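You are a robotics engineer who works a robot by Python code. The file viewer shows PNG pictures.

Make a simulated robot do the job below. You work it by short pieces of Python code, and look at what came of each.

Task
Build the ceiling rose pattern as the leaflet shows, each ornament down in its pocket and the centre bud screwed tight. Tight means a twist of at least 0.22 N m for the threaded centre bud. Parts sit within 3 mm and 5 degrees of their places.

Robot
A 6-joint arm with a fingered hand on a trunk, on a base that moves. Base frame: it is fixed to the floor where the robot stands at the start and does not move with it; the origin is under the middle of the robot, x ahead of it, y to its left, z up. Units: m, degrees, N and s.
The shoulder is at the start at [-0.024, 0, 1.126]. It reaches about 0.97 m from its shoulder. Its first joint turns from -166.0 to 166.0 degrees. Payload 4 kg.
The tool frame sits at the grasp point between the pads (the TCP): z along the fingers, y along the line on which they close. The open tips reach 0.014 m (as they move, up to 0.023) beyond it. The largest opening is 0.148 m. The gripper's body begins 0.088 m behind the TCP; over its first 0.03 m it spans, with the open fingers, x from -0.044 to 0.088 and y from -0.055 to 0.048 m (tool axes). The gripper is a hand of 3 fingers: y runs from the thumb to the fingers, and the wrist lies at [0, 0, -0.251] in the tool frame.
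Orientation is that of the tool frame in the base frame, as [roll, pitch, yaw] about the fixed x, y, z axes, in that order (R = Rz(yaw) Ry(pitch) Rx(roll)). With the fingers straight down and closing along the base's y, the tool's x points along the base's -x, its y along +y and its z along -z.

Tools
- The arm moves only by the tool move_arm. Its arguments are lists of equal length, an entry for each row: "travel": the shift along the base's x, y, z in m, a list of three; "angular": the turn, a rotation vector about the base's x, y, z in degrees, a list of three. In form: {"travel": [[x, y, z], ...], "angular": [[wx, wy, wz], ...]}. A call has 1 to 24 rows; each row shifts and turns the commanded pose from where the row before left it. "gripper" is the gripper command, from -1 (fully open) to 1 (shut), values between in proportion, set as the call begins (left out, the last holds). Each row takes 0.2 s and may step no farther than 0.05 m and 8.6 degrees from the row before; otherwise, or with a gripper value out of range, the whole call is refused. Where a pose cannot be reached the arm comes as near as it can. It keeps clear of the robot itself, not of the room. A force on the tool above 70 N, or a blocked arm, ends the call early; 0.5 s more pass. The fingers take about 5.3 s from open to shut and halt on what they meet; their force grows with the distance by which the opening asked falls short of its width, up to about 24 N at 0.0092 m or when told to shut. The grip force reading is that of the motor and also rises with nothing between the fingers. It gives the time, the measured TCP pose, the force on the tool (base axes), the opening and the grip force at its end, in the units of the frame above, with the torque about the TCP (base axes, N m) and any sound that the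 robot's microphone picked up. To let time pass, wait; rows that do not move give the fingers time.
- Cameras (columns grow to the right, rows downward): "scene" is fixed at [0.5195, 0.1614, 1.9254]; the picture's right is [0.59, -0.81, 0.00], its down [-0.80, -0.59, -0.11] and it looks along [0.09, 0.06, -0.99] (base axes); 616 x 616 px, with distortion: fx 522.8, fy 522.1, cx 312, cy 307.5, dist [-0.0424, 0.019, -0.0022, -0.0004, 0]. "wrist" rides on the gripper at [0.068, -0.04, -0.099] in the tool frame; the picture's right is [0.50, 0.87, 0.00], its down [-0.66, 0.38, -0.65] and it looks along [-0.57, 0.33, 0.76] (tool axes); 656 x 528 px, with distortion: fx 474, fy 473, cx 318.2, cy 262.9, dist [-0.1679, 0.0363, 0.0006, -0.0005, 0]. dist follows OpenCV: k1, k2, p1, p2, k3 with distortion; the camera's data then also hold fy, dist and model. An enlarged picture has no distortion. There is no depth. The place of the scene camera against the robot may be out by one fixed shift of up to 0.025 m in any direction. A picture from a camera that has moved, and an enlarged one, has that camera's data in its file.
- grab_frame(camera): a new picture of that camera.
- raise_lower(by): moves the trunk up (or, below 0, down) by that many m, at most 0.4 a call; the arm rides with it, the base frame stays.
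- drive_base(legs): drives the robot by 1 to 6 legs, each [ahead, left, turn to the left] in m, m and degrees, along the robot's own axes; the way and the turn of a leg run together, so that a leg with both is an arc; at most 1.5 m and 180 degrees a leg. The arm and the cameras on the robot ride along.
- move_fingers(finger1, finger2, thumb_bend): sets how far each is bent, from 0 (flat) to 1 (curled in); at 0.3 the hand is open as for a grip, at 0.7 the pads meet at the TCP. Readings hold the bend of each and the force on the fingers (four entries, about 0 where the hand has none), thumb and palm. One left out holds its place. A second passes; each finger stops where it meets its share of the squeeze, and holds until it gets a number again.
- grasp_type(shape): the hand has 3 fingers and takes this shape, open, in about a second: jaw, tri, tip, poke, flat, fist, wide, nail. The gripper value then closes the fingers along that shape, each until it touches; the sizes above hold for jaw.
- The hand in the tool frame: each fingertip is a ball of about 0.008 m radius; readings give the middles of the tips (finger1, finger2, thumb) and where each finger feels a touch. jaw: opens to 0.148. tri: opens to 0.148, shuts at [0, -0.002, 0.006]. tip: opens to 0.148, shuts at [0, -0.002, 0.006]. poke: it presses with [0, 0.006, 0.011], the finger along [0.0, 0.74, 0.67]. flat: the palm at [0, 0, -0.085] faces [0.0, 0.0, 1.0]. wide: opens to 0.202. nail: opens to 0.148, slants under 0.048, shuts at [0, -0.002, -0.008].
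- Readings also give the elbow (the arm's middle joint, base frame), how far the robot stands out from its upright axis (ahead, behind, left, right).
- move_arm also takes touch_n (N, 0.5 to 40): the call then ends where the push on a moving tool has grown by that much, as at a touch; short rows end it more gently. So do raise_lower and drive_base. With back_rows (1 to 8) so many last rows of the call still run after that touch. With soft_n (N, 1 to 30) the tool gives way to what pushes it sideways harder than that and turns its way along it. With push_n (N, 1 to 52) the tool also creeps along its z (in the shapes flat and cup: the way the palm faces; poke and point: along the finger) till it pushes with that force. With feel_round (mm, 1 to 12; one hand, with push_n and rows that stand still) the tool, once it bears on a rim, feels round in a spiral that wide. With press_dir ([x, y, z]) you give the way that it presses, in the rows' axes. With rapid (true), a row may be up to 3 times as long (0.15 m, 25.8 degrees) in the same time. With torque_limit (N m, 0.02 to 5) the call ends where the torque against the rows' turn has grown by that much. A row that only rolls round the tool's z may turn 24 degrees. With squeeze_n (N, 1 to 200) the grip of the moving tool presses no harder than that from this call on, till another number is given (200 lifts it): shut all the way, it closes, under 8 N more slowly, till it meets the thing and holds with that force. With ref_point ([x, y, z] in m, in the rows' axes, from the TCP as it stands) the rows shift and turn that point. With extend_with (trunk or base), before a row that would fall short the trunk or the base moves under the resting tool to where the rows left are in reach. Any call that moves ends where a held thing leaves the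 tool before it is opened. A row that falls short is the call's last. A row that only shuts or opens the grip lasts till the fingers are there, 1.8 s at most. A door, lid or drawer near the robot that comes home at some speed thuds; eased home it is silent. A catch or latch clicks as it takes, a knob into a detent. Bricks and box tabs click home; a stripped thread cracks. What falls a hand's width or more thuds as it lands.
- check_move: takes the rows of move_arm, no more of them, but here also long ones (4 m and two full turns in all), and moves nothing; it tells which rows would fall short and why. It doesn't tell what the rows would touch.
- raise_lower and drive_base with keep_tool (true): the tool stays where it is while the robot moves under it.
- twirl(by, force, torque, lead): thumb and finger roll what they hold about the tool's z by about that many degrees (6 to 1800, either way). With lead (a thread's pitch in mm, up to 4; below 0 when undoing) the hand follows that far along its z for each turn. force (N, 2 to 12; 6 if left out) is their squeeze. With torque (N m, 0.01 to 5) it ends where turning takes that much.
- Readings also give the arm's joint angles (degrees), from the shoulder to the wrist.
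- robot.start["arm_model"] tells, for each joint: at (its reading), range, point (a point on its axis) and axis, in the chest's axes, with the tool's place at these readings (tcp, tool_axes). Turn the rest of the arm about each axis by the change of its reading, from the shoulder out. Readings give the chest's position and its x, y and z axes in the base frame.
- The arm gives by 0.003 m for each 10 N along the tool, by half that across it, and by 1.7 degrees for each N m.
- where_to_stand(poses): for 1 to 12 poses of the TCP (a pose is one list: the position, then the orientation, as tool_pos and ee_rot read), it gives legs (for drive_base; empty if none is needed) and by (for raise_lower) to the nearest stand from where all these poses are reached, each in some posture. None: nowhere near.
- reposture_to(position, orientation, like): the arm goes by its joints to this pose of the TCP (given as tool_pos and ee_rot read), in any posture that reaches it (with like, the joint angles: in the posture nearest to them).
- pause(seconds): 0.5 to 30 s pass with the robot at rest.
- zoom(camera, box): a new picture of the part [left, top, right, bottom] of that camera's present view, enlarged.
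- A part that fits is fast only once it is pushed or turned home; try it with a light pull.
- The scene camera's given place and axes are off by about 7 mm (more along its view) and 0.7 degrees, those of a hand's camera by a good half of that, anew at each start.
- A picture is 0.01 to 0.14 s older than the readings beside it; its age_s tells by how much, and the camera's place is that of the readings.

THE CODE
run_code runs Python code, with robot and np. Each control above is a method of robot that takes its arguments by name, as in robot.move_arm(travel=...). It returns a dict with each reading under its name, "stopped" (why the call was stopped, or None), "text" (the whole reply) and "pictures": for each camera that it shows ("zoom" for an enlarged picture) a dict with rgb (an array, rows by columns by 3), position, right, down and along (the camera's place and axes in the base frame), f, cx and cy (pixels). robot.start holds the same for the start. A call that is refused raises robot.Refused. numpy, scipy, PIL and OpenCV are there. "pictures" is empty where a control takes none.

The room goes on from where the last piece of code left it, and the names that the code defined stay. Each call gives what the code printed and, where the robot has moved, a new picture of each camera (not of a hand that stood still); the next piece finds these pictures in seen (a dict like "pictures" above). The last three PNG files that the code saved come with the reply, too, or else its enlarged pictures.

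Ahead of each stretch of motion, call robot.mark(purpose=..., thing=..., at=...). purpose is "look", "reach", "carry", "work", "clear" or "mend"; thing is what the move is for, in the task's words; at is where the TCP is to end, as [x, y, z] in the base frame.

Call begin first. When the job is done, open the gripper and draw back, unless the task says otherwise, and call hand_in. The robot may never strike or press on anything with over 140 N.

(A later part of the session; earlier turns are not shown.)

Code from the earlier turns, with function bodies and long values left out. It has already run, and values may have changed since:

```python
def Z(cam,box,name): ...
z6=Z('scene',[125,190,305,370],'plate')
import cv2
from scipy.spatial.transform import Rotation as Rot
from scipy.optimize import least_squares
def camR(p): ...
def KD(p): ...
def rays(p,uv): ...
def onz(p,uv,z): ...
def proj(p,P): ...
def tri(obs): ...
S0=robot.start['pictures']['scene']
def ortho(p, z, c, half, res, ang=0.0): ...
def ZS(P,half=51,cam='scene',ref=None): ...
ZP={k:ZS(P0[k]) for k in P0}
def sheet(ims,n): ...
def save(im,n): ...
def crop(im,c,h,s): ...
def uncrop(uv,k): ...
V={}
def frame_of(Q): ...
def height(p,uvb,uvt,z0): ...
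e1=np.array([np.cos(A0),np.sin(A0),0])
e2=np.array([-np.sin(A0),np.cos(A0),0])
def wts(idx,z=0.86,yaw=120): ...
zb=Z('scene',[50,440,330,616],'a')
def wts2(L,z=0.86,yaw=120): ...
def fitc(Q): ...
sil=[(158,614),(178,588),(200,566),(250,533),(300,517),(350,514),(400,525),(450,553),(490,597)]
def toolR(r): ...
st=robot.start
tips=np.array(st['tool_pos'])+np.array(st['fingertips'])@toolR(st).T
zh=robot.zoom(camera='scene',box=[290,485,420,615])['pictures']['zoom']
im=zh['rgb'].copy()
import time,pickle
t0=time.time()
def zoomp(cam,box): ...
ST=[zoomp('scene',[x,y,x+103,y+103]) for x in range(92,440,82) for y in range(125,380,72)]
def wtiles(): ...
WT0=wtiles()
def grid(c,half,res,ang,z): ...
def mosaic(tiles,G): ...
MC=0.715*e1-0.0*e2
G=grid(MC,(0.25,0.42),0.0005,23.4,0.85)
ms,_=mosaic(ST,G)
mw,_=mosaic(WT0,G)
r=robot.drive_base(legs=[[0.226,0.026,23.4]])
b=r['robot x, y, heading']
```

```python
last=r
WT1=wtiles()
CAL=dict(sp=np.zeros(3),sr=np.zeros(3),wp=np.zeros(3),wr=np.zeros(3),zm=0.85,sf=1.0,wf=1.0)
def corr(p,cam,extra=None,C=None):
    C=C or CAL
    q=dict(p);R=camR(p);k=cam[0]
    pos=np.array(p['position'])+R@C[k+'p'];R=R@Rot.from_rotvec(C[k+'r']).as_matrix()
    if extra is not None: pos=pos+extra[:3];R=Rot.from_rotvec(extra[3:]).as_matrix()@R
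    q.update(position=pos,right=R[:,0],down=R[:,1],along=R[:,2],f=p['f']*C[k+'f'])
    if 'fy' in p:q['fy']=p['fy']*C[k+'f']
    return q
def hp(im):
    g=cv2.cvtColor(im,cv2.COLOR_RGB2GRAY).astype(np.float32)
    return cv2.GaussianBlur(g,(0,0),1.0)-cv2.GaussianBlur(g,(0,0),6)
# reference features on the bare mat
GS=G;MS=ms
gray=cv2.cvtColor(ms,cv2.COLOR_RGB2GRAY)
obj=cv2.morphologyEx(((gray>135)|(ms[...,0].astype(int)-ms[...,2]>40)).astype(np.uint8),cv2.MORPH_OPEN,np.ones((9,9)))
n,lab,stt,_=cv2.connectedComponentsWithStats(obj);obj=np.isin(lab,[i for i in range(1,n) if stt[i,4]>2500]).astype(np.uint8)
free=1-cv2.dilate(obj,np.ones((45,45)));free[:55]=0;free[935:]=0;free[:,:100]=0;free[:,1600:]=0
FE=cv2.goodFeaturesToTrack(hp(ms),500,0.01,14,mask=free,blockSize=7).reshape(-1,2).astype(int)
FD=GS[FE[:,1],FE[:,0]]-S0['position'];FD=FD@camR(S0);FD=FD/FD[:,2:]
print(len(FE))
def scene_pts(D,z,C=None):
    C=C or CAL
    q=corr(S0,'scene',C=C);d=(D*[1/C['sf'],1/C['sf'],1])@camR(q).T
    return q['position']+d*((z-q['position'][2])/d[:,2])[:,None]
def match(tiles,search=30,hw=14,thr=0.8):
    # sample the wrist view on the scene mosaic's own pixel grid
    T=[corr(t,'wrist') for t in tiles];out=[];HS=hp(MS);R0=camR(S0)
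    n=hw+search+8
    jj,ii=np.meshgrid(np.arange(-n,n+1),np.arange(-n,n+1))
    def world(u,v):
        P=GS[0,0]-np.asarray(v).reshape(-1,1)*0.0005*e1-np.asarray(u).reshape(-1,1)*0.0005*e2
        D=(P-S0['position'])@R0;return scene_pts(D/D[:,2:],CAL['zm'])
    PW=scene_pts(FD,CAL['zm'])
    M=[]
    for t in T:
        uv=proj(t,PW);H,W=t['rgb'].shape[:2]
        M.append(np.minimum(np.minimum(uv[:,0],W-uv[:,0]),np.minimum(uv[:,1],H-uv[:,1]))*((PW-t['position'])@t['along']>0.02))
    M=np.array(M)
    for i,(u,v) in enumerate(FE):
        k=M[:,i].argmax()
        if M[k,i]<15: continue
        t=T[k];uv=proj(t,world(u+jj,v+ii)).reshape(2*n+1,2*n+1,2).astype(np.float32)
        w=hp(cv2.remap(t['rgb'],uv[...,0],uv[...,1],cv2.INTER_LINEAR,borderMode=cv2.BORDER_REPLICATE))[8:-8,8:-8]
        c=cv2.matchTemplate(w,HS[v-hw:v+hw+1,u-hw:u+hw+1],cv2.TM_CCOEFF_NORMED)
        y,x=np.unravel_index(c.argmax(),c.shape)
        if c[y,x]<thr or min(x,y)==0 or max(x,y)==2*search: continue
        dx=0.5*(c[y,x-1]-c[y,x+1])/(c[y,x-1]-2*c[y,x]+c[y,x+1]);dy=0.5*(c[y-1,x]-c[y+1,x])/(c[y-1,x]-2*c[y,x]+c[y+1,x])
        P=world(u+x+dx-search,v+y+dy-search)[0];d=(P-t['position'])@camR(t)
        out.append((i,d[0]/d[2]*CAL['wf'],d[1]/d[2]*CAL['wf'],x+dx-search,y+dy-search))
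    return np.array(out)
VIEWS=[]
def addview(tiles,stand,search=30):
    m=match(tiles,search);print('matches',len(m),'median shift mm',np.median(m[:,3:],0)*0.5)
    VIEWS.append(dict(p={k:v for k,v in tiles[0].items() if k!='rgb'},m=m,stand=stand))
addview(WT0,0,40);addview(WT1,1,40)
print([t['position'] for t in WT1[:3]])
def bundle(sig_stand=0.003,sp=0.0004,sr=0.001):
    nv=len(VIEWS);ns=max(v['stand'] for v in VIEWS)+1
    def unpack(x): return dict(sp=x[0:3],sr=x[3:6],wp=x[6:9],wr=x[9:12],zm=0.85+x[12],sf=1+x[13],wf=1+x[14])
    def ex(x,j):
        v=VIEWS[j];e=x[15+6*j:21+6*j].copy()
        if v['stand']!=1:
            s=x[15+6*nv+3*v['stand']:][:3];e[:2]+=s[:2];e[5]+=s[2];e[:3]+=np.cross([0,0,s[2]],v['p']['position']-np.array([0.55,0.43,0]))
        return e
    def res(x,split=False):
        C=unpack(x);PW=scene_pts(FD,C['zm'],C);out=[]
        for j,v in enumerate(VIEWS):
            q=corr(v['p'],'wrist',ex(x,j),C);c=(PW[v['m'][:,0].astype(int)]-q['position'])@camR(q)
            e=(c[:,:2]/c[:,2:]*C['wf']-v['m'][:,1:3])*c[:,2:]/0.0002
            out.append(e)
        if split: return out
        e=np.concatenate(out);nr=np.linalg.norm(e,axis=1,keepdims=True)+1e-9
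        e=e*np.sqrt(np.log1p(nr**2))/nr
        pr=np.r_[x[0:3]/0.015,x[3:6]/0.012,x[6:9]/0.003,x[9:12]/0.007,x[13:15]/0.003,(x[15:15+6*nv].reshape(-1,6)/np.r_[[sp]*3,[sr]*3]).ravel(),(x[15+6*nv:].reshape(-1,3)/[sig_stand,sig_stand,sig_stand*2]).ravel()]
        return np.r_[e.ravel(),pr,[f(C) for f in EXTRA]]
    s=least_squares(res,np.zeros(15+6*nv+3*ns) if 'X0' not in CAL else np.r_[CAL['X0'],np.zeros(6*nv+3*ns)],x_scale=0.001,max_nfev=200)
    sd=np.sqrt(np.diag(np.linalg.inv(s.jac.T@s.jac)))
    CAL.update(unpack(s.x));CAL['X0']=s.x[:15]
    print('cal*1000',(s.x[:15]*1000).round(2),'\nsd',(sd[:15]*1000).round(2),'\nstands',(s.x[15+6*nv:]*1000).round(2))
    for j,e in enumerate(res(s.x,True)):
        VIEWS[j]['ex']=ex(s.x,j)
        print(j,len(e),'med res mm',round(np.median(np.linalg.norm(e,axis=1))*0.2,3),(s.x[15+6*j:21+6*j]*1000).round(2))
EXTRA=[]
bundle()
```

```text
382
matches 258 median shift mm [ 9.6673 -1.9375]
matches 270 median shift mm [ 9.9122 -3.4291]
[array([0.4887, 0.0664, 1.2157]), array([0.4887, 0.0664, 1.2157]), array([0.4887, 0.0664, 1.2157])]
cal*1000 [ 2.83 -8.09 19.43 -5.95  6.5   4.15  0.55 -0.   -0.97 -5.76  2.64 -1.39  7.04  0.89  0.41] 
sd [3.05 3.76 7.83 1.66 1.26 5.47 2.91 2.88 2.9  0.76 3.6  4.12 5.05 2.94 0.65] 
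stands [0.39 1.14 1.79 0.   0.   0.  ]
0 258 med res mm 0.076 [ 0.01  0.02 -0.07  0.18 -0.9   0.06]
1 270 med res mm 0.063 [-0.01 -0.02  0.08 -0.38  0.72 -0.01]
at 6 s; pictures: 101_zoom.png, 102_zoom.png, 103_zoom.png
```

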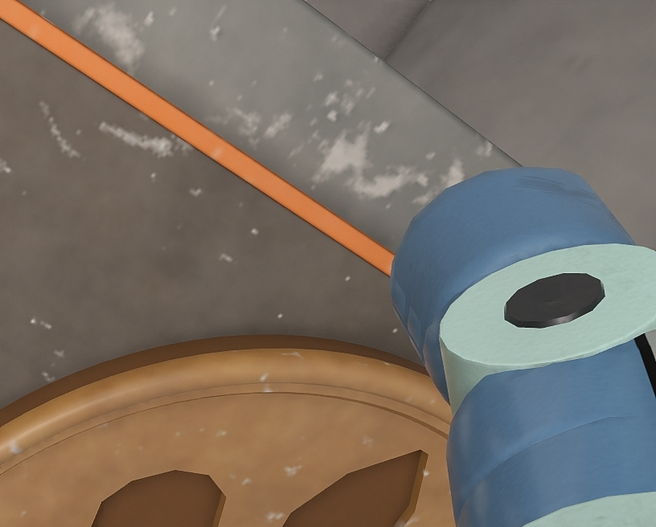

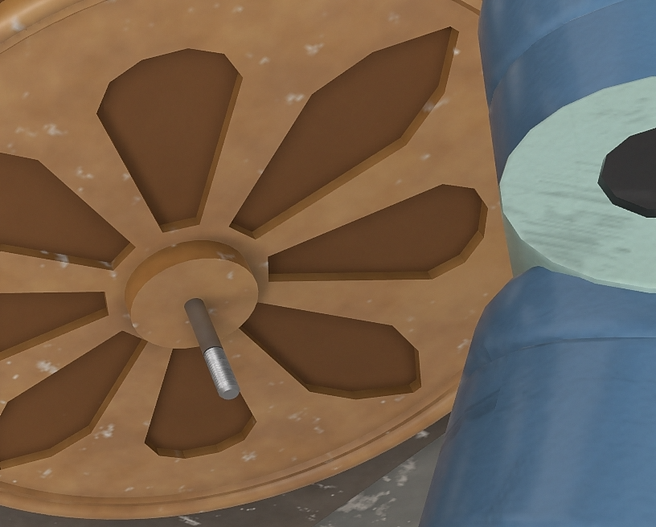

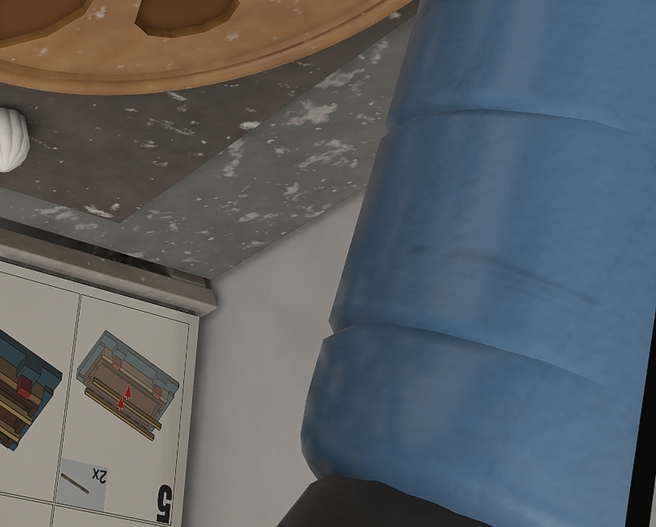

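```python
def Rth(th): return Rot.from_euler('xyz',[180,0,th-90],degrees=True)   # th: heading of the thumb from the TCP
def curR(r=None): return Rot.from_euler('xyz',(r or last)['ee_rot'],degrees=True)
def curP(): return np.array(last['tool_pos'])
def thumbang(R): 
    v=-R.as_matrix()[:,1];return np.degrees(np.arctan2(v[1],v[0]))
def brief(r):
    print('t',r['clock'],'pos',r['tool_pos'],'rot',r['ee_rot'],'F',r['wrist_force'],'T',r['torque'],'w',r['gripper_width'],'gf',r['gripper_force'])
    print('  bend',r['bend'],'ff',r['finger forces'],'tips',r['fingertips'],'q',r['joint angles'],'stop',r['stopped'])
    known=('clock','tool_pos','ee_rot','wrist_force','torque','gripper_','shape','bend','finger forces','fingertips:','joint','elbow','trunk travel','robot x','stands out','chest')
    for l in r['text'].split('\n'):
        if not l.startswith(known): print('  >',l)
def mv(**k):
    global last
    last=robot.move_arm(**k);brief(last);return last
def plan(wps,R1=None,step=0.04,astep=7.5,rad=0.03,rspan=(0,1),minrows=2,turn=None):
    P=[curP()]+[np.array(w,float) for w in wps];pts=[P[0]]
    for i in range(1,len(P)-1):
        a,b,c=P[i-1],P[i],P[i+1];la,lc=np.linalg.norm(a-b),np.linalg.norm(c-b)
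        p0=b+(a-b)/la*min(rad,la*0.5);p2=b+(c-b)/lc*min(rad*1.5,lc*0.5)
        for t in np.linspace(0,1,12): pts.append((1-t)**2*p0+2*t*(1-t)*b+t*t*p2)
    pts.append(P[-1]);pts=np.array(pts);s=np.r_[0,np.cumsum(np.linalg.norm(np.diff(pts,axis=0),axis=1))]+np.arange(len(pts))*1e-12
    R0=curR();rv=(R1*R0.inv()).as_rotvec(degrees=True) if R1 is not None else np.zeros(3)
    for n in range(minrows,25):
        t=(np.arange(n)+0.5)/n;v=np.minimum(1,np.minimum(t,1-t)/0.25+0.1);u=np.r_[0,np.cumsum(v)]/v.sum()
        Q=np.c_[[np.interp(u*s[-1],s,pts[:,k]) for k in range(3)]].T
        w=np.clip((u-rspan[0])/(rspan[1]-rspan[0]),0,1)
        tr=np.diff(Q,axis=0);an=np.diff(w)[:,None]*rv
        if np.linalg.norm(tr,axis=1).max()<=step and np.linalg.norm(an,axis=1).max()<=astep: break
    return dict(travel=tr.tolist(),angular=an.tolist())
def gval(w): return float(np.clip(1-2*w/0.148,-1,1))
def partpose(k):
    Q=onz(corr(ZP[k],'scene'),V[k],CAL['zm']+0.015);M=SH[k[0]]
    a=M-M.mean(0);b=Q[:,:2]-Q[:,:2].mean(0);th=np.arctan2((a[:,0]*b[:,1]-a[:,1]*b[:,0]).sum(),(a*b).sum())
    return Q[:,:2].mean(0)-R2(np.degrees(th))@M.mean(0),np.degrees(th)
def R2(a): a=np.radians(a);return np.array([[np.cos(a),-np.sin(a)],[np.sin(a),np.cos(a)]])
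def poly(h): h=np.array(h)/1000;return np.r_[h*[1,-1],h[::-1]]
SH={'L':poly([(0,7.1),(62.5,24),(85.7,18),(105.7,2)]),'S':poly([(0,7.1),(66.8,26),(79,20),(85,7.9)])}
for k in V: b,a=partpose(k);print(k,b,a,frame_of(onz(corr(ZP[k],'scene'),V[k],CAL['zm']+0.015))[2][3])
b,a=partpose('L3');g=b+R2(a)@[0.072,0]
robot.mark(purpose='reach',thing='leaf ornament',at=[*g,CAL['zm']+0.025])
mv(**plan([[*g,CAL['zm']+0.12],[*g,CAL['zm']+0.075]],Rth(a)),gripper=gval(0.086))
WT2=wtiles();addview(WT2,1,30);bundle()
save(robot.grab_frame(camera='wrist')['pictures']['wrist']['rgb'][::8,::8],'a')
```

```text
L1 [0.7633 0.5094] -88.90887144500293 [ 0.1031 -0.002 ]
L2 [0.6617 0.0967] 23.265707368585392 [ 0.1032 -0.002 ]
L3 [0.5749 0.0678] -75.995903657385 [ 0.1034 -0.0019]
L4 [ 0.8472 -0.0257] 83.01330217670868 [ 0.103 -0.002]
S1 [0.5077 0.1504] 36.252592173916135 [ 0.083  -0.0078]
S2 [0.7206 0.2186] -157.01693082864014 [ 0.0825 -0.0077]
S3 [ 0.6096 -0.1082] 23.105260313357313 [ 0.0835 -0.0076]
S4 [0.9445 0.1053] -74.28879105024487 [ 0.0838 -0.0076]
t 8.1 pos [0.5921, -0.0006, 0.932] rot [-179.9, 0.1, -165.8] F [0.0, 0.0, -0.5] T [0.01, 0.02, 0.03] w 0.0859 gf 0.0
  bend [0.47, 0.47, 0.47] ff [0.1, 0.0, 0.1, 0.0, 0.0, 0.1] tips [[0.0435, 0.0248, 0.0057], [-0.044, 0.0246, 0.0055], [0.0007, -0.0509, 0.0068]] q [28.8, 18.3, 0.0, 121.0, 6.5, 34.1, -117.5] stop None
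  > stops so far: 1
matches 216 median shift mm [2.9792 3.0011]
cal*1000 [  3.99 -12.02  11.65  -6.02   5.85   1.43  -1.8    0.73  -0.11  -5.53   5.27  -3.93   2.15   0.61   0.54] 
sd [2.96 2.98 4.51 1.47 1.05 3.68 2.63 2.75 2.81 0.61 2.49 2.83 3.05 2.93 0.61] 
stands [-0.98 -0.55  0.93  0.    0.    0.  ]
0 258 med res mm 0.078 [-0.02 -0.01 -0.2   0.08 -1.24  0.07]
1 270 med res mm 0.064 [ 0.05  0.26 -0.05 -0.29  0.4  -0.85]
2 216 med res mm 0.052 [-0.04 -0.25  0.26 -0.04  0.69  0.91]
at 8 s; pictures: scene, wrist, a.png
```

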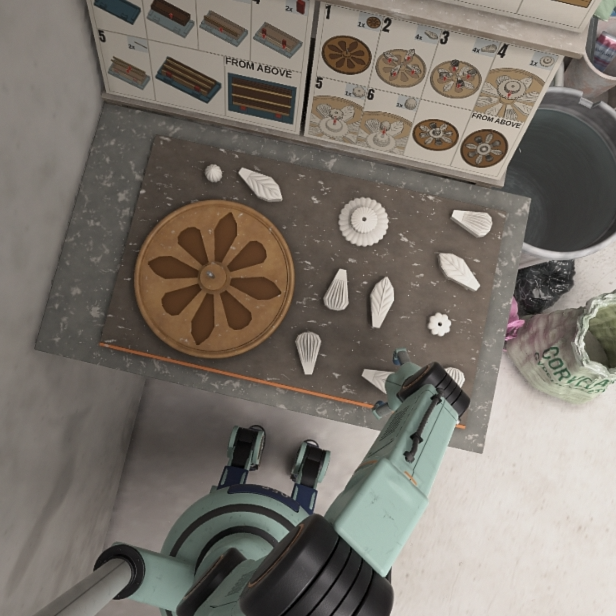

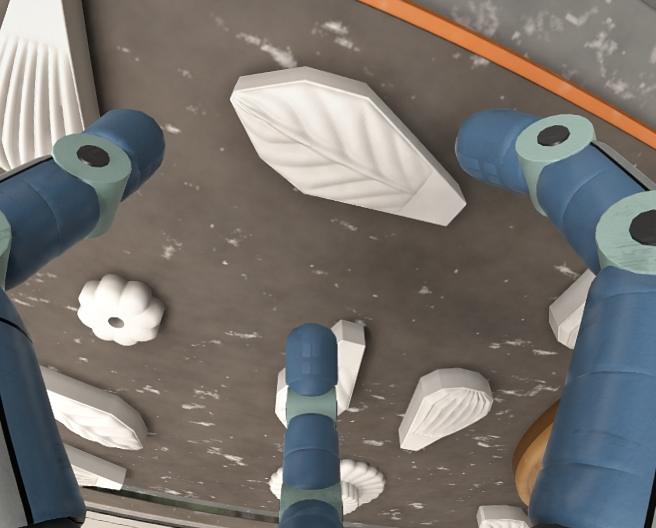

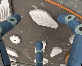

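```python
def tipsW(r): return np.array(r['tool_pos'])+np.array(r['fingertips'])@toolR(r).T
def wz(P,half=60):
    ref=robot.grab_frame(camera='wrist')['pictures']['wrist'] if wz.clock!=last['clock'] else wz.ref
    wz.ref=ref;wz.clock=last['clock']
    return ZS(P,half,'wrist',corr(ref,'wrist'))
wz.clock=None
r2=last
TZ=[wz(P) for P in tipsW(last)]
ims=[]
def circ3(q,P,rad,n=60):
    d=P-q['position'];d/=np.linalg.norm(d);a=np.cross(d,[0,0,1]);a/=np.linalg.norm(a);b=np.cross(d,a);t=np.linspace(0,2*np.pi,n)
    return proj(q,P+rad*(np.outer(np.cos(t),a)+np.outer(np.sin(t),b)))
def pl(im,uv,col=(255,0,0),closed=True): cv2.polylines(im,[np.round(np.clip(uv,-5000,5000)*16).astype(np.int32)],closed,col,1,cv2.LINE_AA,4)
for t,P in zip(TZ,tipsW(last)):
    im=t['rgb'].copy();pl(im,circ3(corr(t,'wrist'),P,0.008));pl(im,circ3(t,P,0.008),(0,255,0));ims.append(im)
save(sheet(ims,2),'a')
```

```text
at 8 s; pictures: a.png
```

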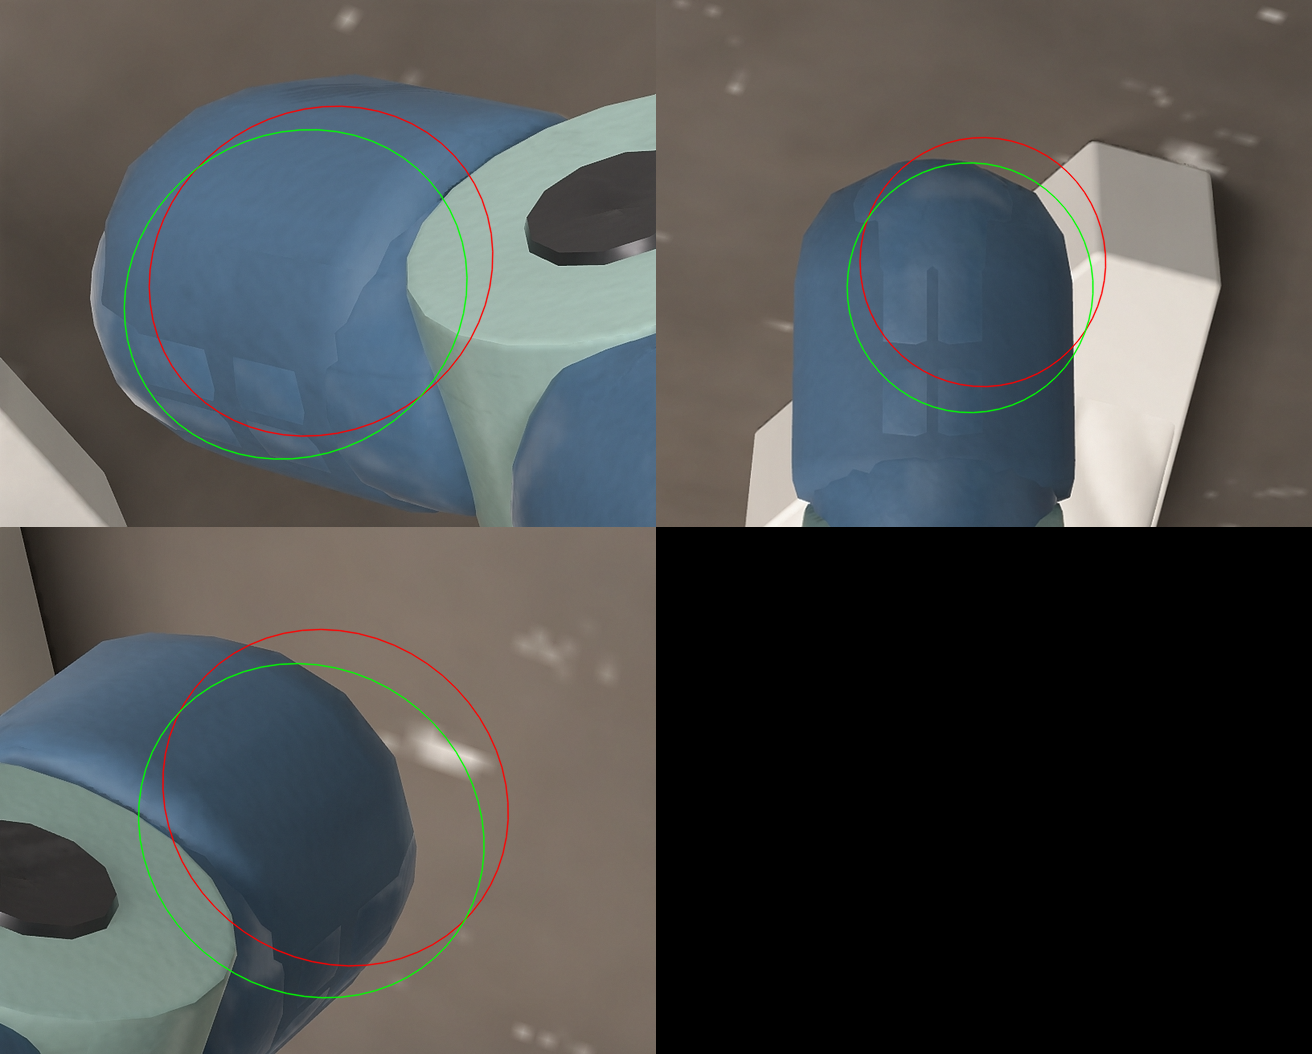

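```python
SIL=[[(300,77),(215,100),(130,165),(92,270),(100,350),(150,415),(215,452)],
[(795-656,290),(804-656,237),(832-656,193),(895-656,163),(968-656,163),(1035-656,192),(1063-656,235),(1073-656,290)],
[(104,641-527),(215,637-527),(282,653-527),(345,692-527),(394,756-527),(415,850-527),(395,925-527),(345,978-527)]]
rr=0.0507
TC=np.array(r2['tool_pos'])+np.array([[.866*rr,rr/2,.006],[-.866*rr,rr/2,.006],[0,-rr,.006]])@toolR(r2).T
def sild(C):
    o=[]
    for t,s,P in zip(TZ,SIL,TC):
        q=corr(t,'wrist',C=C);o+=list(np.linalg.norm(np.cross(rays(q,s),P-q['position']),axis=1))
    return np.array(o)
_c={}
def mk(i):
    def f(C):
        if i==0:_c['d']=sild(C)
        d=_c['d'];return (d[i]-d.mean())/0.0008
    return f
EXTRA=[mk(i) for i in range(23)]
bundle();print((sild(CAL)*1000).round(1))
print('cam in tool (given)',(WT2[0]['position']-np.array(r2['tool_pos']))@toolR(r2),(WT0[0]['position']-np.array(st['tool_pos']))@toolR(st))
for k in V: b,a=partpose(k);print(k,b,a,frame_of(onz(corr(ZP[k],'scene'),V[k],CAL['zm']+0.015))[2][3])
def P3(M,b,a,z): return np.c_[M@R2(a).T+b,np.full(len(M),z)]
b,a=partpose('L3');t=wz([*(b+R2(a)@[0.053,0]),0.86],135);im=t['rgb'].copy();q=corr(t,'wrist',VIEWS[2]['ex'])
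pl(im,proj(q,P3(SH['L'],b,a,CAL['zm']+0.015)));pl(im,proj(q,P3(SH['L'],b,a,CAL['zm'])),(0,255,0));save(cv2.resize(im,None,fx=2,fy=2),'a');tL3=t
```

```text
cal*1000 [ -0.16 -12.25  15.59  -5.94   5.72   0.33   2.02  -0.64   4.03  -5.53   5.99  -4.72  -1.85   0.81   0.54] 
sd [1.1  1.63 3.66 1.47 1.02 2.74 0.34 0.4  1.02 0.61 1.87 2.1  1.23 2.93 0.61] 
stands [-2.02 -1.12  0.93  0.    0.    0.  ]
0 258 med res mm 0.078 [-0.04 -0.02 -0.2   0.06 -1.26  0.11]
1 270 med res mm 0.063 [ 0.21  0.32 -0.06 -0.29  0.35 -0.81]
2 216 med res mm 0.051 [-0.19 -0.31  0.27 -0.06  0.66  0.95]
[9.1 9.  9.1 8.9 9.  8.7 8.7 8.7 8.8 8.8 8.4 8.4 9.  9.1 9.  9.2 8.5 8.6 8.7 8.7 8.8 8.8 8.7]
cam in tool (given) [ 0.068  -0.0402 -0.0995] [ 0.0683 -0.0399 -0.0993]
L1 [0.766  0.5189] -88.69033825435949 [ 0.1045 -0.0021]
L2 [0.6654 0.1016] 23.488234967512913 [ 0.1045 -0.0021]
L3 [0.5771 0.0709] -75.7735511694316 [ 0.1047 -0.0019]
L4 [ 0.853  -0.0211] 83.23149634209388 [ 0.1043 -0.0021]
S1 [0.5091 0.1554] 36.47497456990746 [ 0.0841 -0.0079]
S2 [0.7232 0.2247] -156.7949150484193 [ 0.0835 -0.0078]
S3 [ 0.6134 -0.1061] 23.32867816092559 [ 0.0846 -0.0077]
S4 [0.9512 0.1104] -74.07189676912732 [ 0.0849 -0.0077]
at 8 s; pictures: a.png
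```

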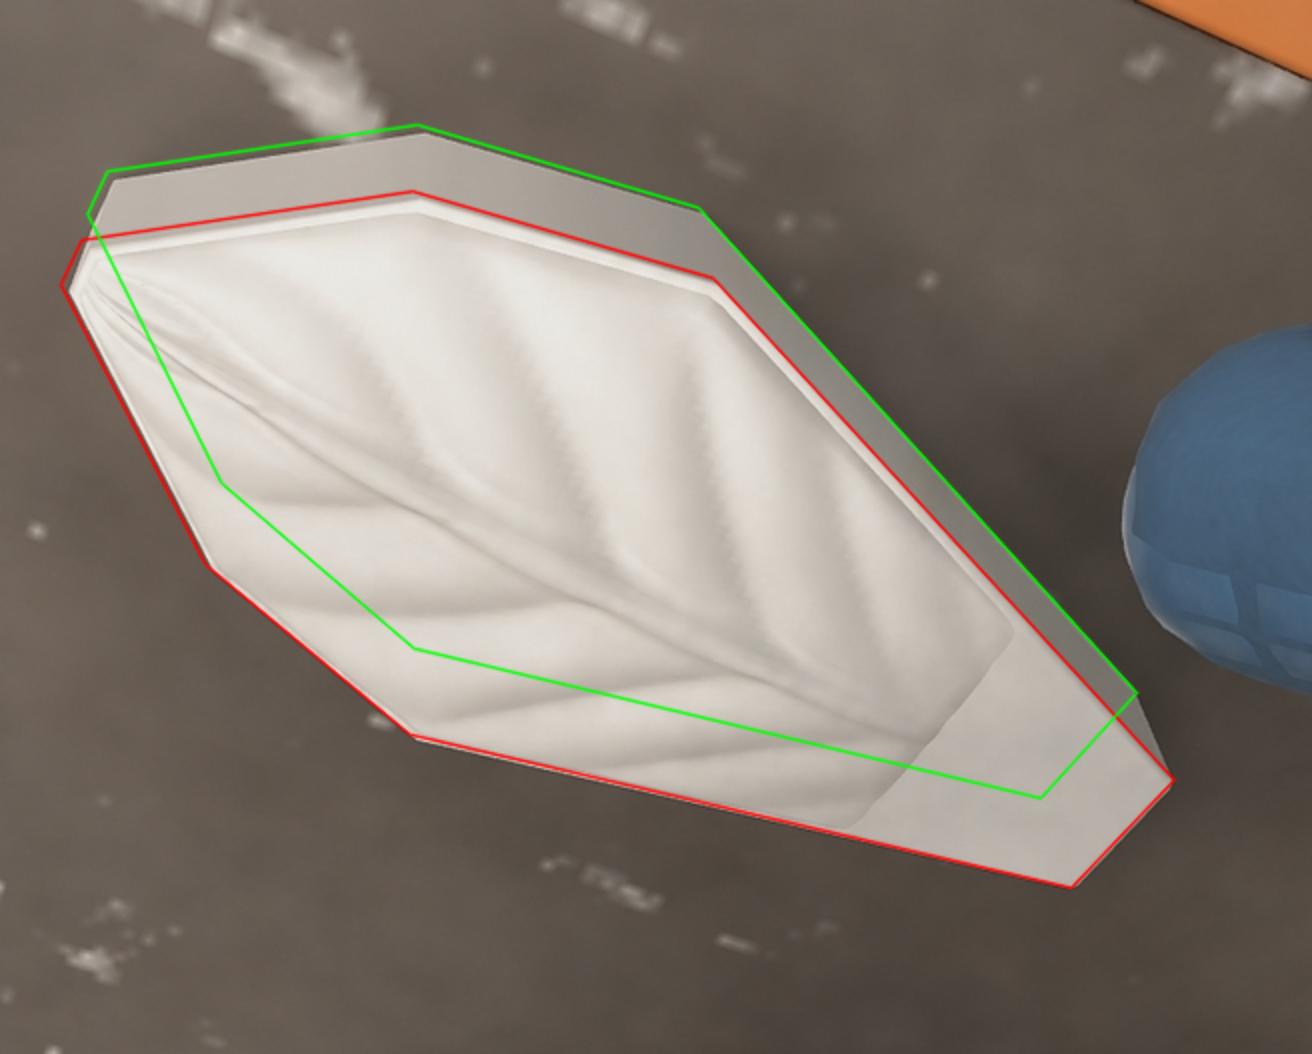

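```python
from scipy.ndimage import map_coordinates,gaussian_filter1d
def findedges(q,A,B,rng,n=None,pol=0,minc=6,ch=None,mask=None):
    # A,B: 3D segment; returns fractions along it and the edge pixels found near it
    im=q['rgb'].astype(np.float32);g=im.mean(2) if ch is None else im@np.array(ch,np.float32)
    a,b=proj(q,[A,B]);L=np.linalg.norm(b-a)
    if L<6: return np.zeros((0,2))
    n=n or int(np.clip(L/8,2,25));t=np.linspace(0.12,0.88,n);d=(b-a)/L;nr=np.array([-d[1],d[0]]);s=np.arange(-rng-2,rng+2.01,0.25);out=[]
    H,W=g.shape
    for ti in t:
        p=a+(b-a)*ti;pp=p+s[:,None]*nr
        if pp.min()<1 or pp[:,0].max()>W-2 or pp[:,1].max()>H-2: continue
        if mask is not None and mask[pp[:,1].astype(int),pp[:,0].astype(int)].any(): continue
        pr=np.mean([map_coordinates(g,(pp+k*d).T[::-1],order=1) for k in(-2,-1,0,1,2)],0)
        gr=gaussian_filter1d(pr,3,order=1)*4;gr=np.abs(gr) if pol==0 else gr*pol
        gr[:8]=0;gr[-8:]=0;i=gr.argmax()
        if gr[i]>minc/3 and 8<i<len(gr)-9: out.append(pp[i])
    return np.array(out).reshape(-1,2)
def lineres(q,A,B,uv):
    n=np.cross(A-q['position'],B-q['position']);n/=np.linalg.norm(n)
    return rays(q,uv)@n*np.linalg.norm((A+B)/2-q['position'])
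def offset(M,d):
    E=np.roll(M,-1,0)-M;N=np.c_[E[:,1],-E[:,0]];N/=np.linalg.norm(N,axis=1)[:,None];Np=np.roll(N,1,0)
    return M+d*(N+Np)/(1+(N*Np).sum(1))[:,None]
qw=corr(WT1[7],'wrist',VIEWS[1]['ex']);qs=corr(z6,'scene')
print('pocket corners',[tri([(qs,a),(qw,b)]) for a,b in [((434,440),(97,113)),((326,361),(200,224)),((248,529),(449,27)),((227,449),(410,143))]])
print('stud top',tri([(qs,(286.5,283.5)),(qw,(228,392))]),'stud foot',tri([(qs,(302,297)),(qw,(194,305))]))
# the leaf's own shape from the close wrist picture
q=corr(tL3,'wrist',VIEWS[2]['ex'])
top=(np.array([(1172,781),(712,284),(417,199),(90,249),(69,291),(208,566),(416,740),(1072,888)])+0.5)/2-0.5
bot=(np.array([(1138,694),(704,213),(425,134),(113,181)])+0.5)/2-0.5
print([height(q,u,v,CAL['zm']) for u,v in zip(bot,top)])
print(frame_of(onz(q,top,CAL['zm']+0.015)))
im=mosaic([corr(t,'scene') for t in ST],grid((0.552,0.428),0.155,0.00025,23.4,CAL['zm']+0.018))[0];save(im,'a')
```

```text
pocket corners [(array([0.5353, 0.31  , 0.8829]), [np.float64(0.0034807479038254487), np.float64(0.0034807479038255103)]), (array([0.5328, 0.3918, 0.8701]), [np.float64(0.0010262595554663126), np.float64(0.0010262595554662865)]), (array([0.4259, 0.3707, 0.8614]), [np.float64(0.0005365915499740893), np.float64(0.0005365915499741087)]), (array([0.4553, 0.4083, 0.8662]), [np.float64(0.0006341705853016945), np.float64(0.0006341705853018495)])]
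stud top (array([0.554 , 0.4243, 0.9256]), [np.float64(0.000366795274592209), np.float64(0.00036679527459215473)]) stud foot (array([0.5538, 0.4248, 0.8766]), [np.float64(9.966442285774714e-05), np.float64(9.966442285776401e-05)])
[np.float64(0.014760639597577563), np.float64(0.014731952097103096), np.float64(0.01466625210901662), np.float64(0.014611994013773444)]
(array([0.5772, 0.0709, 0.8631]), np.float64(-75.69609876613585), array([[ 0.0001, -0.007 ],
       [ 0.0623, -0.0237],
       [ 0.0851, -0.0179],
       [ 0.1049, -0.0019],
       [ 0.105 ,  0.0019],
       [ 0.0854,  0.0178],
       [ 0.0618,  0.0241],
       [-0.0001,  0.007 ]]))
at 8 s; pictures: a.png
```

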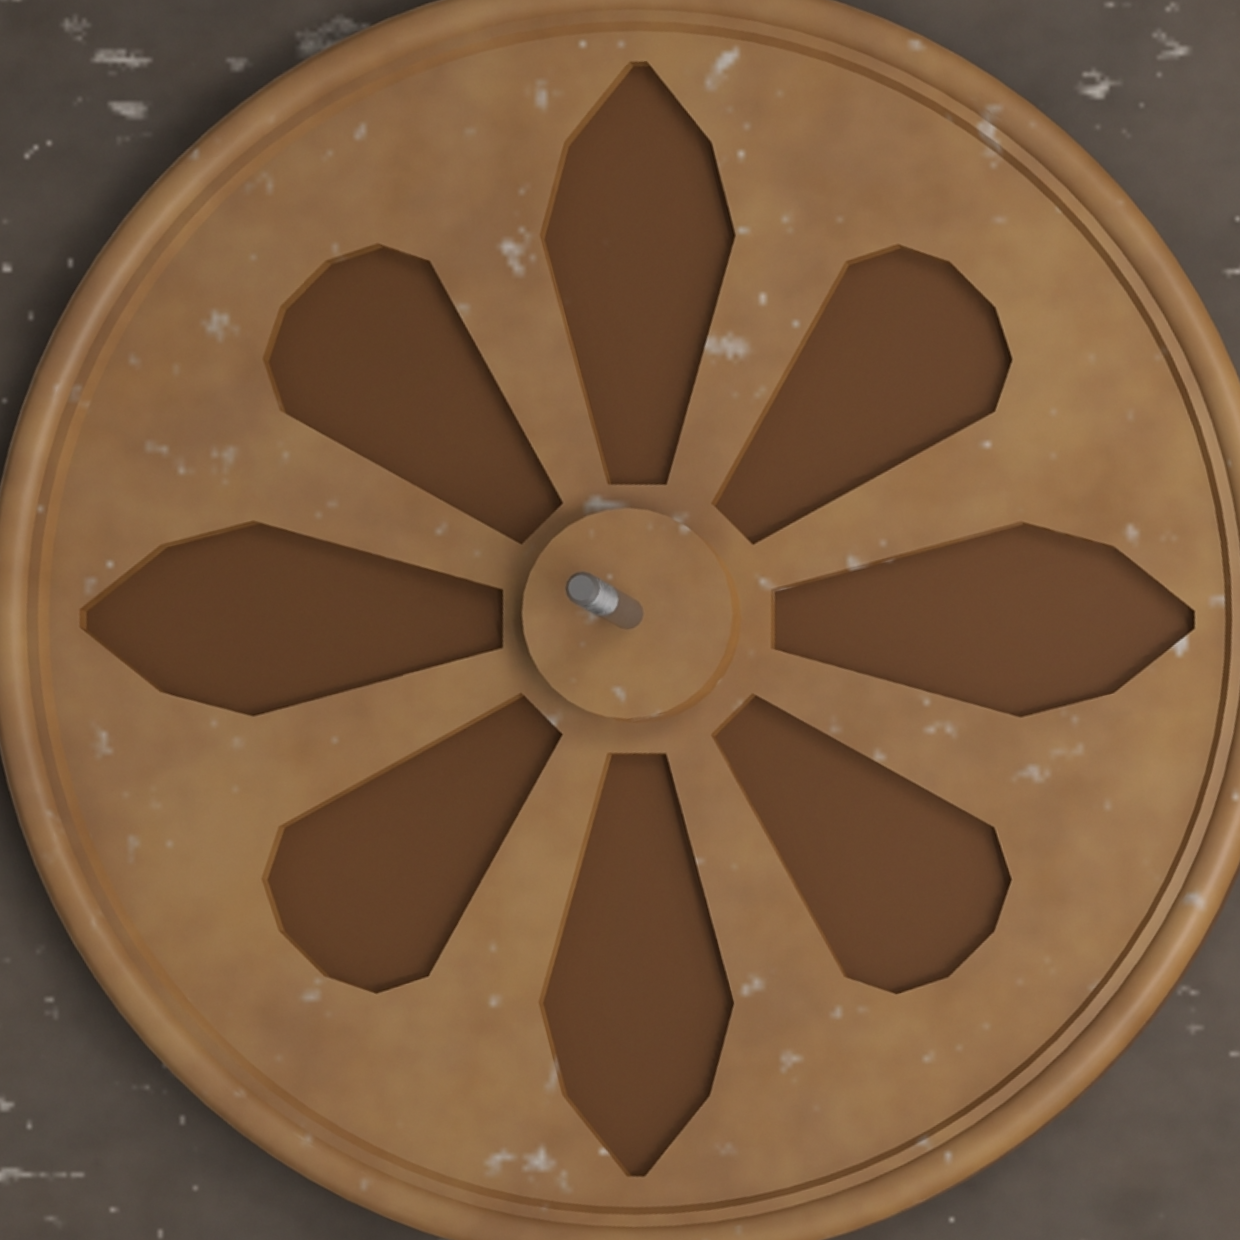

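```python
SH={'L':poly([(0,7.0),(62,24),(85,18),(105,2)]),'S':poly([(0,7.0),(66,26),(78,20),(84,8)])}
c0=np.array([0.552,0.428])+(620-619)*0.00025*e1[:2]+(620-637.5)*0.00025*e2[:2]
PL=dict(c=c0,a=23.3,z=CAL['zm']+0.018,d=0.005,cl=0.0003,r0=0.034)
def pocket(i,pl_=None):
    pl_=pl_ or PL
    a=pl_['a']+45*i;return pl_['c']+R2(a)@[pl_['r0'],0],a,'LS'[i%2]
def psegs(pl_,cam,idx=range(8)):
    S=[]
    for i in idx:
        b,a,k=pocket(i,pl_);Q=P3(offset(SH[k],pl_['cl']),b,a,pl_['z'])
        b0,a0,_=pocket(i);Q0=P3(SH[k],b0,a0,0)
        for j in range(8):
            A,B=Q[j],Q[(j+1)%8];E=Q0[(j+1)%8]-Q0[j];nout=np.array([E[1],-E[0]])
            wall=(cam[:2]-Q0[j,:2])@nout<0
            dz=np.array([0,0,pl_['d']*wall]);S.append((A-dz,B-dz,wall))
    return S
def bluemask(q):
    im=q['rgb'].astype(int);m=((im[...,2]>im[...,0]+4)|(im[...,1]>im[...,0]+5)).astype(np.uint8)
    return cv2.dilate(cv2.morphologyEx(m,cv2.MORPH_OPEN,np.ones((3,3))),np.ones((9,9)))>0
def fitplate(qs_,rngs=(0.0015,0.0007)):
    for rg in rngs:
        obs=[]
        for q in qs_:
            m=bluemask(q)
            obs.append([findedges(q,A,B,max(2,rg*q['f']/np.linalg.norm(A-q['position'])),pol=1,mask=m) for A,B,w in psegs(PL,q['position'])])
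        def up(x): return dict(c=x[:2],a=x[2]*500,z=x[3],d=x[4],cl=x[5],r0=x[6])
        def res(x): return np.concatenate([lineres(q,A,B,o) for q,ob in zip(qs_,obs) for (A,B,w),o in zip(psegs(up(x),q['position']),ob) if len(o)])*1000
        s=least_squares(res,np.r_[PL['c'],PL['a']/500,PL['z'],PL['d'],PL['cl'],PL['r0']],loss='cauchy',f_scale=0.15,x_scale=0.001)
        PL.update(up(s.x));print(len(s.fun),np.median(abs(s.fun)),PL,'above mat',PL['z']-CAL['zm'])
def plateviews(): return [corr(t,'scene') for t in ST[:12]]+[corr(t,'wrist',VIEWS[1]['ex']) for t in WT1[3:]]+[corr(t,'wrist',VIEWS[0]['ex']) for t in WT0[7:]]
fitplate(plateviews())
```

```text
1810 0.06195320389638991 {'c': array([0.5541, 0.4247]), 'a': np.float64(23.314529519724008), 'z': np.float64(0.865087489966696), 'd': np.float64(0.005114075517136673), 'cl': np.float64(0.0005286867049149747), 'r0': np.float64(0.03407419204388449)} above mat 0.01694047333058224
1786 0.027944013089678914 {'c': array([0.5541, 0.4246]), 'a': np.float64(23.31294235245077), 'z': np.float64(0.8650915998540415), 'd': np.float64(0.005048924459730051), 'cl': np.float64(0.0004994885466744439), 'r0': np.float64(0.034063134039430655)} above mat 0.01694458321792769
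at 8 s; pictures: none, as the robot has not moved
```

```python
def still(n): return dict(travel=[[0,0,0]]*n,angular=[[0,0,0]]*n)
b,a=partpose('L3');g=b+R2(a)@[0.072,0];zg=CAL['zm']+0.017
robot.mark(purpose='reach',thing='leaf ornament',at=[*g,zg])
mv(**plan([[*g,zg+0.03],[*g,zg]],Rth(a),step=0.015))
mv(**still(1),gripper=1,squeeze_n=10)
```

```text
t 9.8 pos [0.5976, 0.0029, 0.8758] rot [179.3, 2.9, -165.7] F [-2.2, 0.1, 34.1] T [1.1, -1.26, 0.09] w 0.0848 gf 0.1
  bend [0.47, 0.48, 0.47] ff [0.0, 33.6, 0.0, 0.0, 0.0, 0.0] tips [[0.0435, 0.0248, 0.0057], [-0.0429, 0.0257, 0.0022], [0.0007, -0.0509, 0.0068]] q [28.8, 25.5, 0.0, 122.7, 13.6, 23.4, -124.4] stop None
  > touch: [-, [-0.0445, 0.0219, 0.0106], -]
  > stops so far: 1
t 15.1 pos [0.5988, 0.0037, 0.8769] rot [179.3, 3.1, -165.7] F [0.7, 4.2, 29.6] T [0.95, -1.16, 0.08] w 0.0199 gf 2.6
  bend [0.69, 0.49, 0.7] ff [0.0, 30.5, 0.0, 0.1, 0.0, 0.0] tips [[0.0081, 0.0057, 0.0053], [-0.0423, 0.0247, 0.0018], [-0.0005, -0.0043, 0.0055]] q [28.7, 25.5, 0.0, 122.6, 13.8, 23.4, -124.6] stop None
  > mean force: [-0.3, 2.3, 31.41]
  > touch: [-, [-0.043, 0.0208, 0.0107], -]
  > stops so far: 1
at 15 s; pictures: scene, wrist
```

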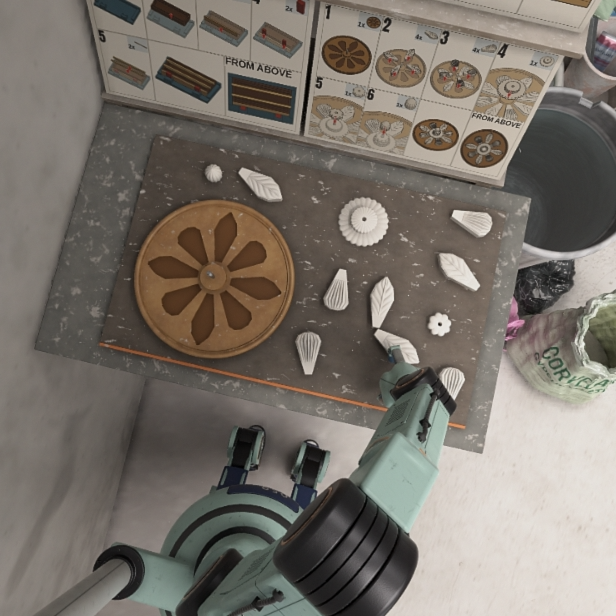

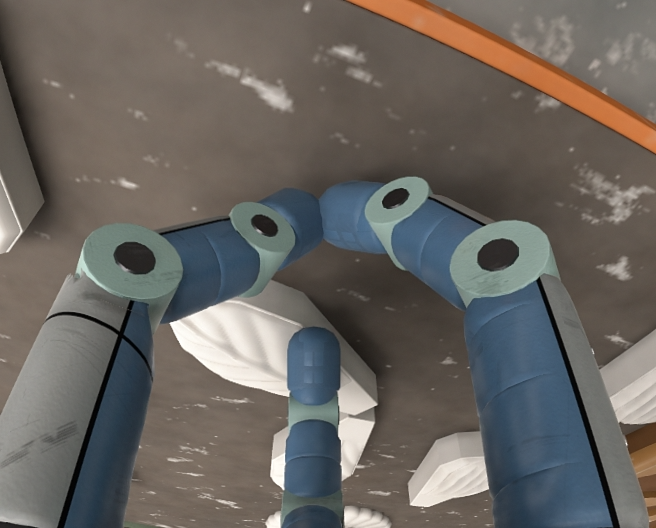

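```python
robot.mark(purpose='mend',thing='leaf ornament',at=[*g,zg+0.055])
mv(travel=[[0,0,d] for d in (0.008,0.012,0.015,0.012,0.008)],angular=[[0,0,0]]*5,gripper=gval(0.086))
za=Z('scene',[330,260,480,410],'a')
```

```text
t 17.4 pos [0.5951, 0.003, 0.9213] rot [-180.0, 0.2, -165.8] F [0.1, -0.5, 0.0] T [-0.02, -0.01, 0.0] w 0.0867 gf 0.1
  bend [0.46, 0.47, 0.47] ff [0.0, 0.1, 0.0, 0.1, 0.0, 0.0] tips [[0.0451, 0.026, 0.0067], [-0.0434, 0.0246, 0.0069], [0.0005, -0.0522, 0.0066]] q [28.3, 19.9, 0.0, 121.0, 6.7, 32.4, -117.2] stop None
  > stops so far: 1
a (616, 616, 3) {'position': array([0.5195, 0.1614, 1.9254]), 'right': array([ 0.5899, -0.8075,  0.    ]), 'down': array([-0.8026, -0.5864, -0.1092]), 'along': array([ 0.0882,  0.0644, -0.994 ]), 'f': 2129.7, 'cx': -73.3, 'cy': 194.2, 'age_s': 0.027}
at 17 s; pictures: scene, wrist, a.png
```

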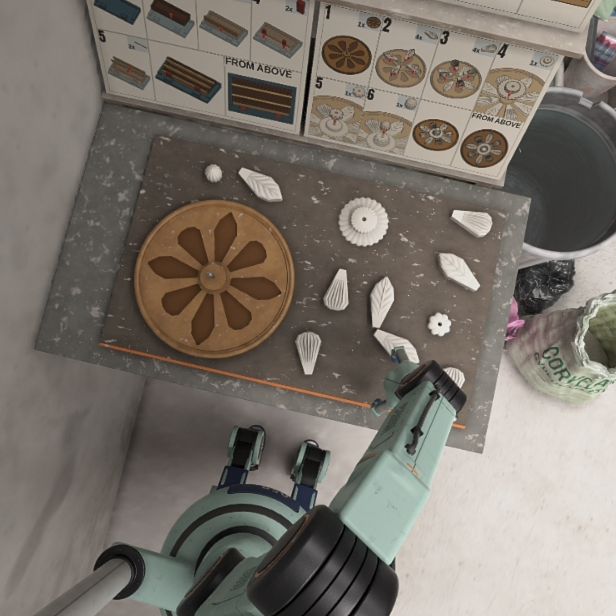

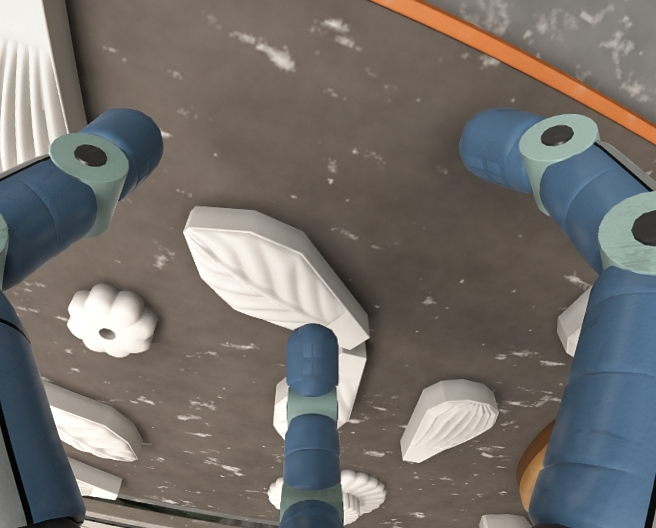

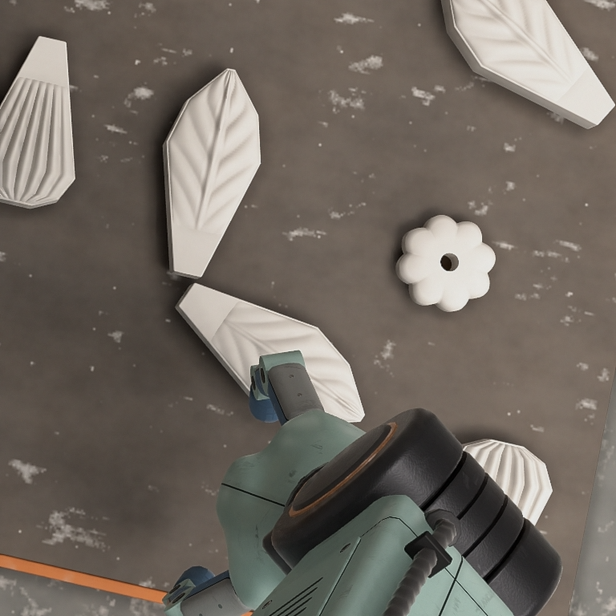

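```python
WT3=wtiles();addview(WT3,1,12);bundle();fitplate(plateviews())
def rigid(M,Q):
    a=M-M.mean(0);b=Q[:,:2]-Q[:,:2].mean(0);th=np.degrees(np.arctan2((a[:,0]*b[:,1]-a[:,1]*b[:,0]).sum(),(a*b).sum()))
    return Q[:,:2].mean(0)-R2(th)@M.mean(0),th
b,a=rigid(SH['L'][[0,3,4,5,6,7]],onz(corr(za,'scene'),[(177,304),(359,421),(365,415),(352,370),(320,327),(194,283)],CAL['zm']+0.015));print(b,a)
TH=0.015
def partsegs(k,T,cam,T0=None):
    # silhouette edges of the prism: bottom edges on the near side, top edges on the far side; plus near top edges
    T0=T if T0 is None else T0
    M=SH[k];f=lambda T,z:np.c_[M,np.full(8,z)]@T[:3,:3].T+T[:3,3]
    Bt,Tp,B0=f(T,0.0001),f(T,TH-0.0002),f(T0,0);S=[];near=[]
    for j in range(8):
        E=B0[(j+1)%8]-B0[j];near.append((cam[:2]-B0[j,:2])@[E[1],-E[0]]>0)
    for j in range(8):
        Q=Bt if near[j] else Tp;S.append((Q[j],Q[(j+1)%8],-1))
        if near[j]:S.append((Tp[j],Tp[(j+1)%8],0))
        if near[j] and not near[j-1]:S.append((Tp[j],Bt[j],-1))
        if near[j-1] and not near[j]:S.append((Bt[j],Tp[j],-1))
    return S
def mkT(b,a,z):
    T=np.eye(4);T[:2,:2]=R2(a);T[:3,3]=[*b,z];return T
def fitpart(k,T,qs_,free6=False,rngs=(0.002,0.001,0.0005),name=None,prior=(0.002,0.02)):
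    for rg in rngs:
        obs=[]
        for q in qs_:
            m=bluemask(q);obs.append([findedges(q,A,B,max(2,(rg if pol else min(rg,0.0006))*q['f']/np.linalg.norm(A-q['position'])),pol=-1,mask=m,minc=12 if pol else 6) if (pol or rg<=0.001) else np.zeros((0,2)) for A,B,pol in partsegs(k,T,q['position'])])
        c=T[:3,:3]@[0.055,0,0.007]+T[:3,3]
        def up(x):
            x=x if free6 else np.array([x[0],x[1],0,0,0,x[2]]);D=np.eye(4);D[:3,:3]=Rot.from_rotvec(x[3:]*20).as_matrix();D[:3,3]=x[:3]+c-D[:3,:3]@c;return D@T
        def res(x): return np.concatenate([lineres(q,A,B,o)*(1 if pol else 0.4) for q,ob in zip(qs_,obs) for (A,B,pol),o in zip(partsegs(k,up(x),q['position'],T),ob) if len(o)]+[x*0.01])*1000
        s=least_squares(res,np.zeros(6 if free6 else 3),loss='cauchy',f_scale=rg*200,x_scale=0.001);T=up(s.x)
    e=Rot.from_matrix(T[:3,:3]).as_euler('xyz',degrees=True)
    print('fit',k,'n',len(s.fun),'med',round(np.median(abs(s.fun)),3),'pos',T[:3,3].round(5),'rpy',e.round(2))
    if name:
        ims=[]
        for q,ob in zip(qs_,obs):
            im=q['rgb'].copy()
            for (A,B,pol),o in zip(partsegs(k,T,q['position']),ob):
                pl(im,proj(q,[A,B]),(255,0,0),False)
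                for u in o: cv2.circle(im,(int(round(u[0])),int(round(u[1]))),1,(0,255,0),-1)
            ims.append(im)
        save(sheet(ims,min(2,len(ims))),name)
    return T
def ba(T): return T[:2,3].copy(),np.degrees(np.arctan2(T[1,0],T[0,0]))
t=wz([*(b+R2(a)@[0.053,0]),0.86],125)
T=fitpart('L',mkT(b,a,CAL['zm']),[corr(t,'wrist',VIEWS[-1]['ex'])],name='a');b,a=ba(T)
g=b+R2(a)@[0.072,0];zg=CAL['zm']+0.017
robot.mark(purpose='reach',thing='leaf ornament',at=[*g,zg])
mv(**plan([[*g,zg+0.05],[*g,zg+0.03]],Rth(a),step=0.02))
t=wz([*(b+R2(a)@[0.053,0]),0.86],185)
T=fitpart('L',mkT(b,a,CAL['zm']),[corr(t,'wrist')],name='b')
```

```text
matches 199 median shift mm [-0.5101 -3.4776]
cal*1000 [  0.33 -11.07  17.16  -5.25   5.64  -0.38   1.88  -0.63   3.96  -5.61   7.    -5.35  -0.6    0.9    0.33] 
sd [1.05 1.53 3.54 1.38 0.96 2.56 0.33 0.39 1.01 0.53 1.75 1.97 1.12 2.93 0.59] 
stands [-0.83 -1.03  0.54  0.    0.    0.  ]
0 258 med res mm 0.077 [-0.01 -0.02 -0.16 -0.27 -1.42  0.03]
1 270 med res mm 0.062 [ 0.39  0.16  0.02 -0.51 -0.02 -1.25]
2 216 med res mm 0.05 [-0.02 -0.07  0.89 -0.35  0.41  0.45]
3 199 med res mm 0.049 [-0.36 -0.09 -0.74  0.81  0.83  1.09]
1951 0.08085026875684334 {'c': array([0.5539, 0.4236]), 'a': np.float64(23.367766264253106), 'z': np.float64(0.8662458411164815), 'd': np.float64(0.005273022824176233), 'cl': np.float64(0.0005478609049691437), 'r0': np.float64(0.033869432217178315)} above mat 0.016849824536689262
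1767 0.03895695474995163 {'c': array([0.5539, 0.4234]), 'a': np.float64(23.35995825540147), 'z': np.float64(0.8662807092016147), 'd': np.float64(0.005043649259307752), 'cl': np.float64(0.000443819716365252), 'r0': np.float64(0.03382162931933452)} above mat 0.01688469262182246
[0.6576 0.0964] -89.72264291920278
fit L n 190 med 0.046 pos [0.6577 0.0972 0.8494] rpy [  0.     0.   -89.32]
t 19.1 pos [0.6589, 0.0218, 0.8957] rot [-180.0, -0.1, -179.6] F [0.5, -0.4, -0.8] T [-0.01, -0.01, 0.01] w 0.0862 gf 0.0
  bend [0.47, 0.47, 0.47] ff [0.0, 0.0, 0.0, 0.0, 0.1, 0.0] tips [[0.0451, 0.026, 0.0067], [-0.0434, 0.0246, 0.0069], [0.0004, -0.0502, 0.0057]] q [24.6, 29.2, 0.0, 108.5, 5.4, 35.8, -98.5] stop None
  > stops so far: 1
fit L n 193 med 0.05 pos [0.6577 0.0969 0.8494] rpy [  0.     0.   -89.31]
at 19 s; pictures: scene, wrist, a.png, b.png
```

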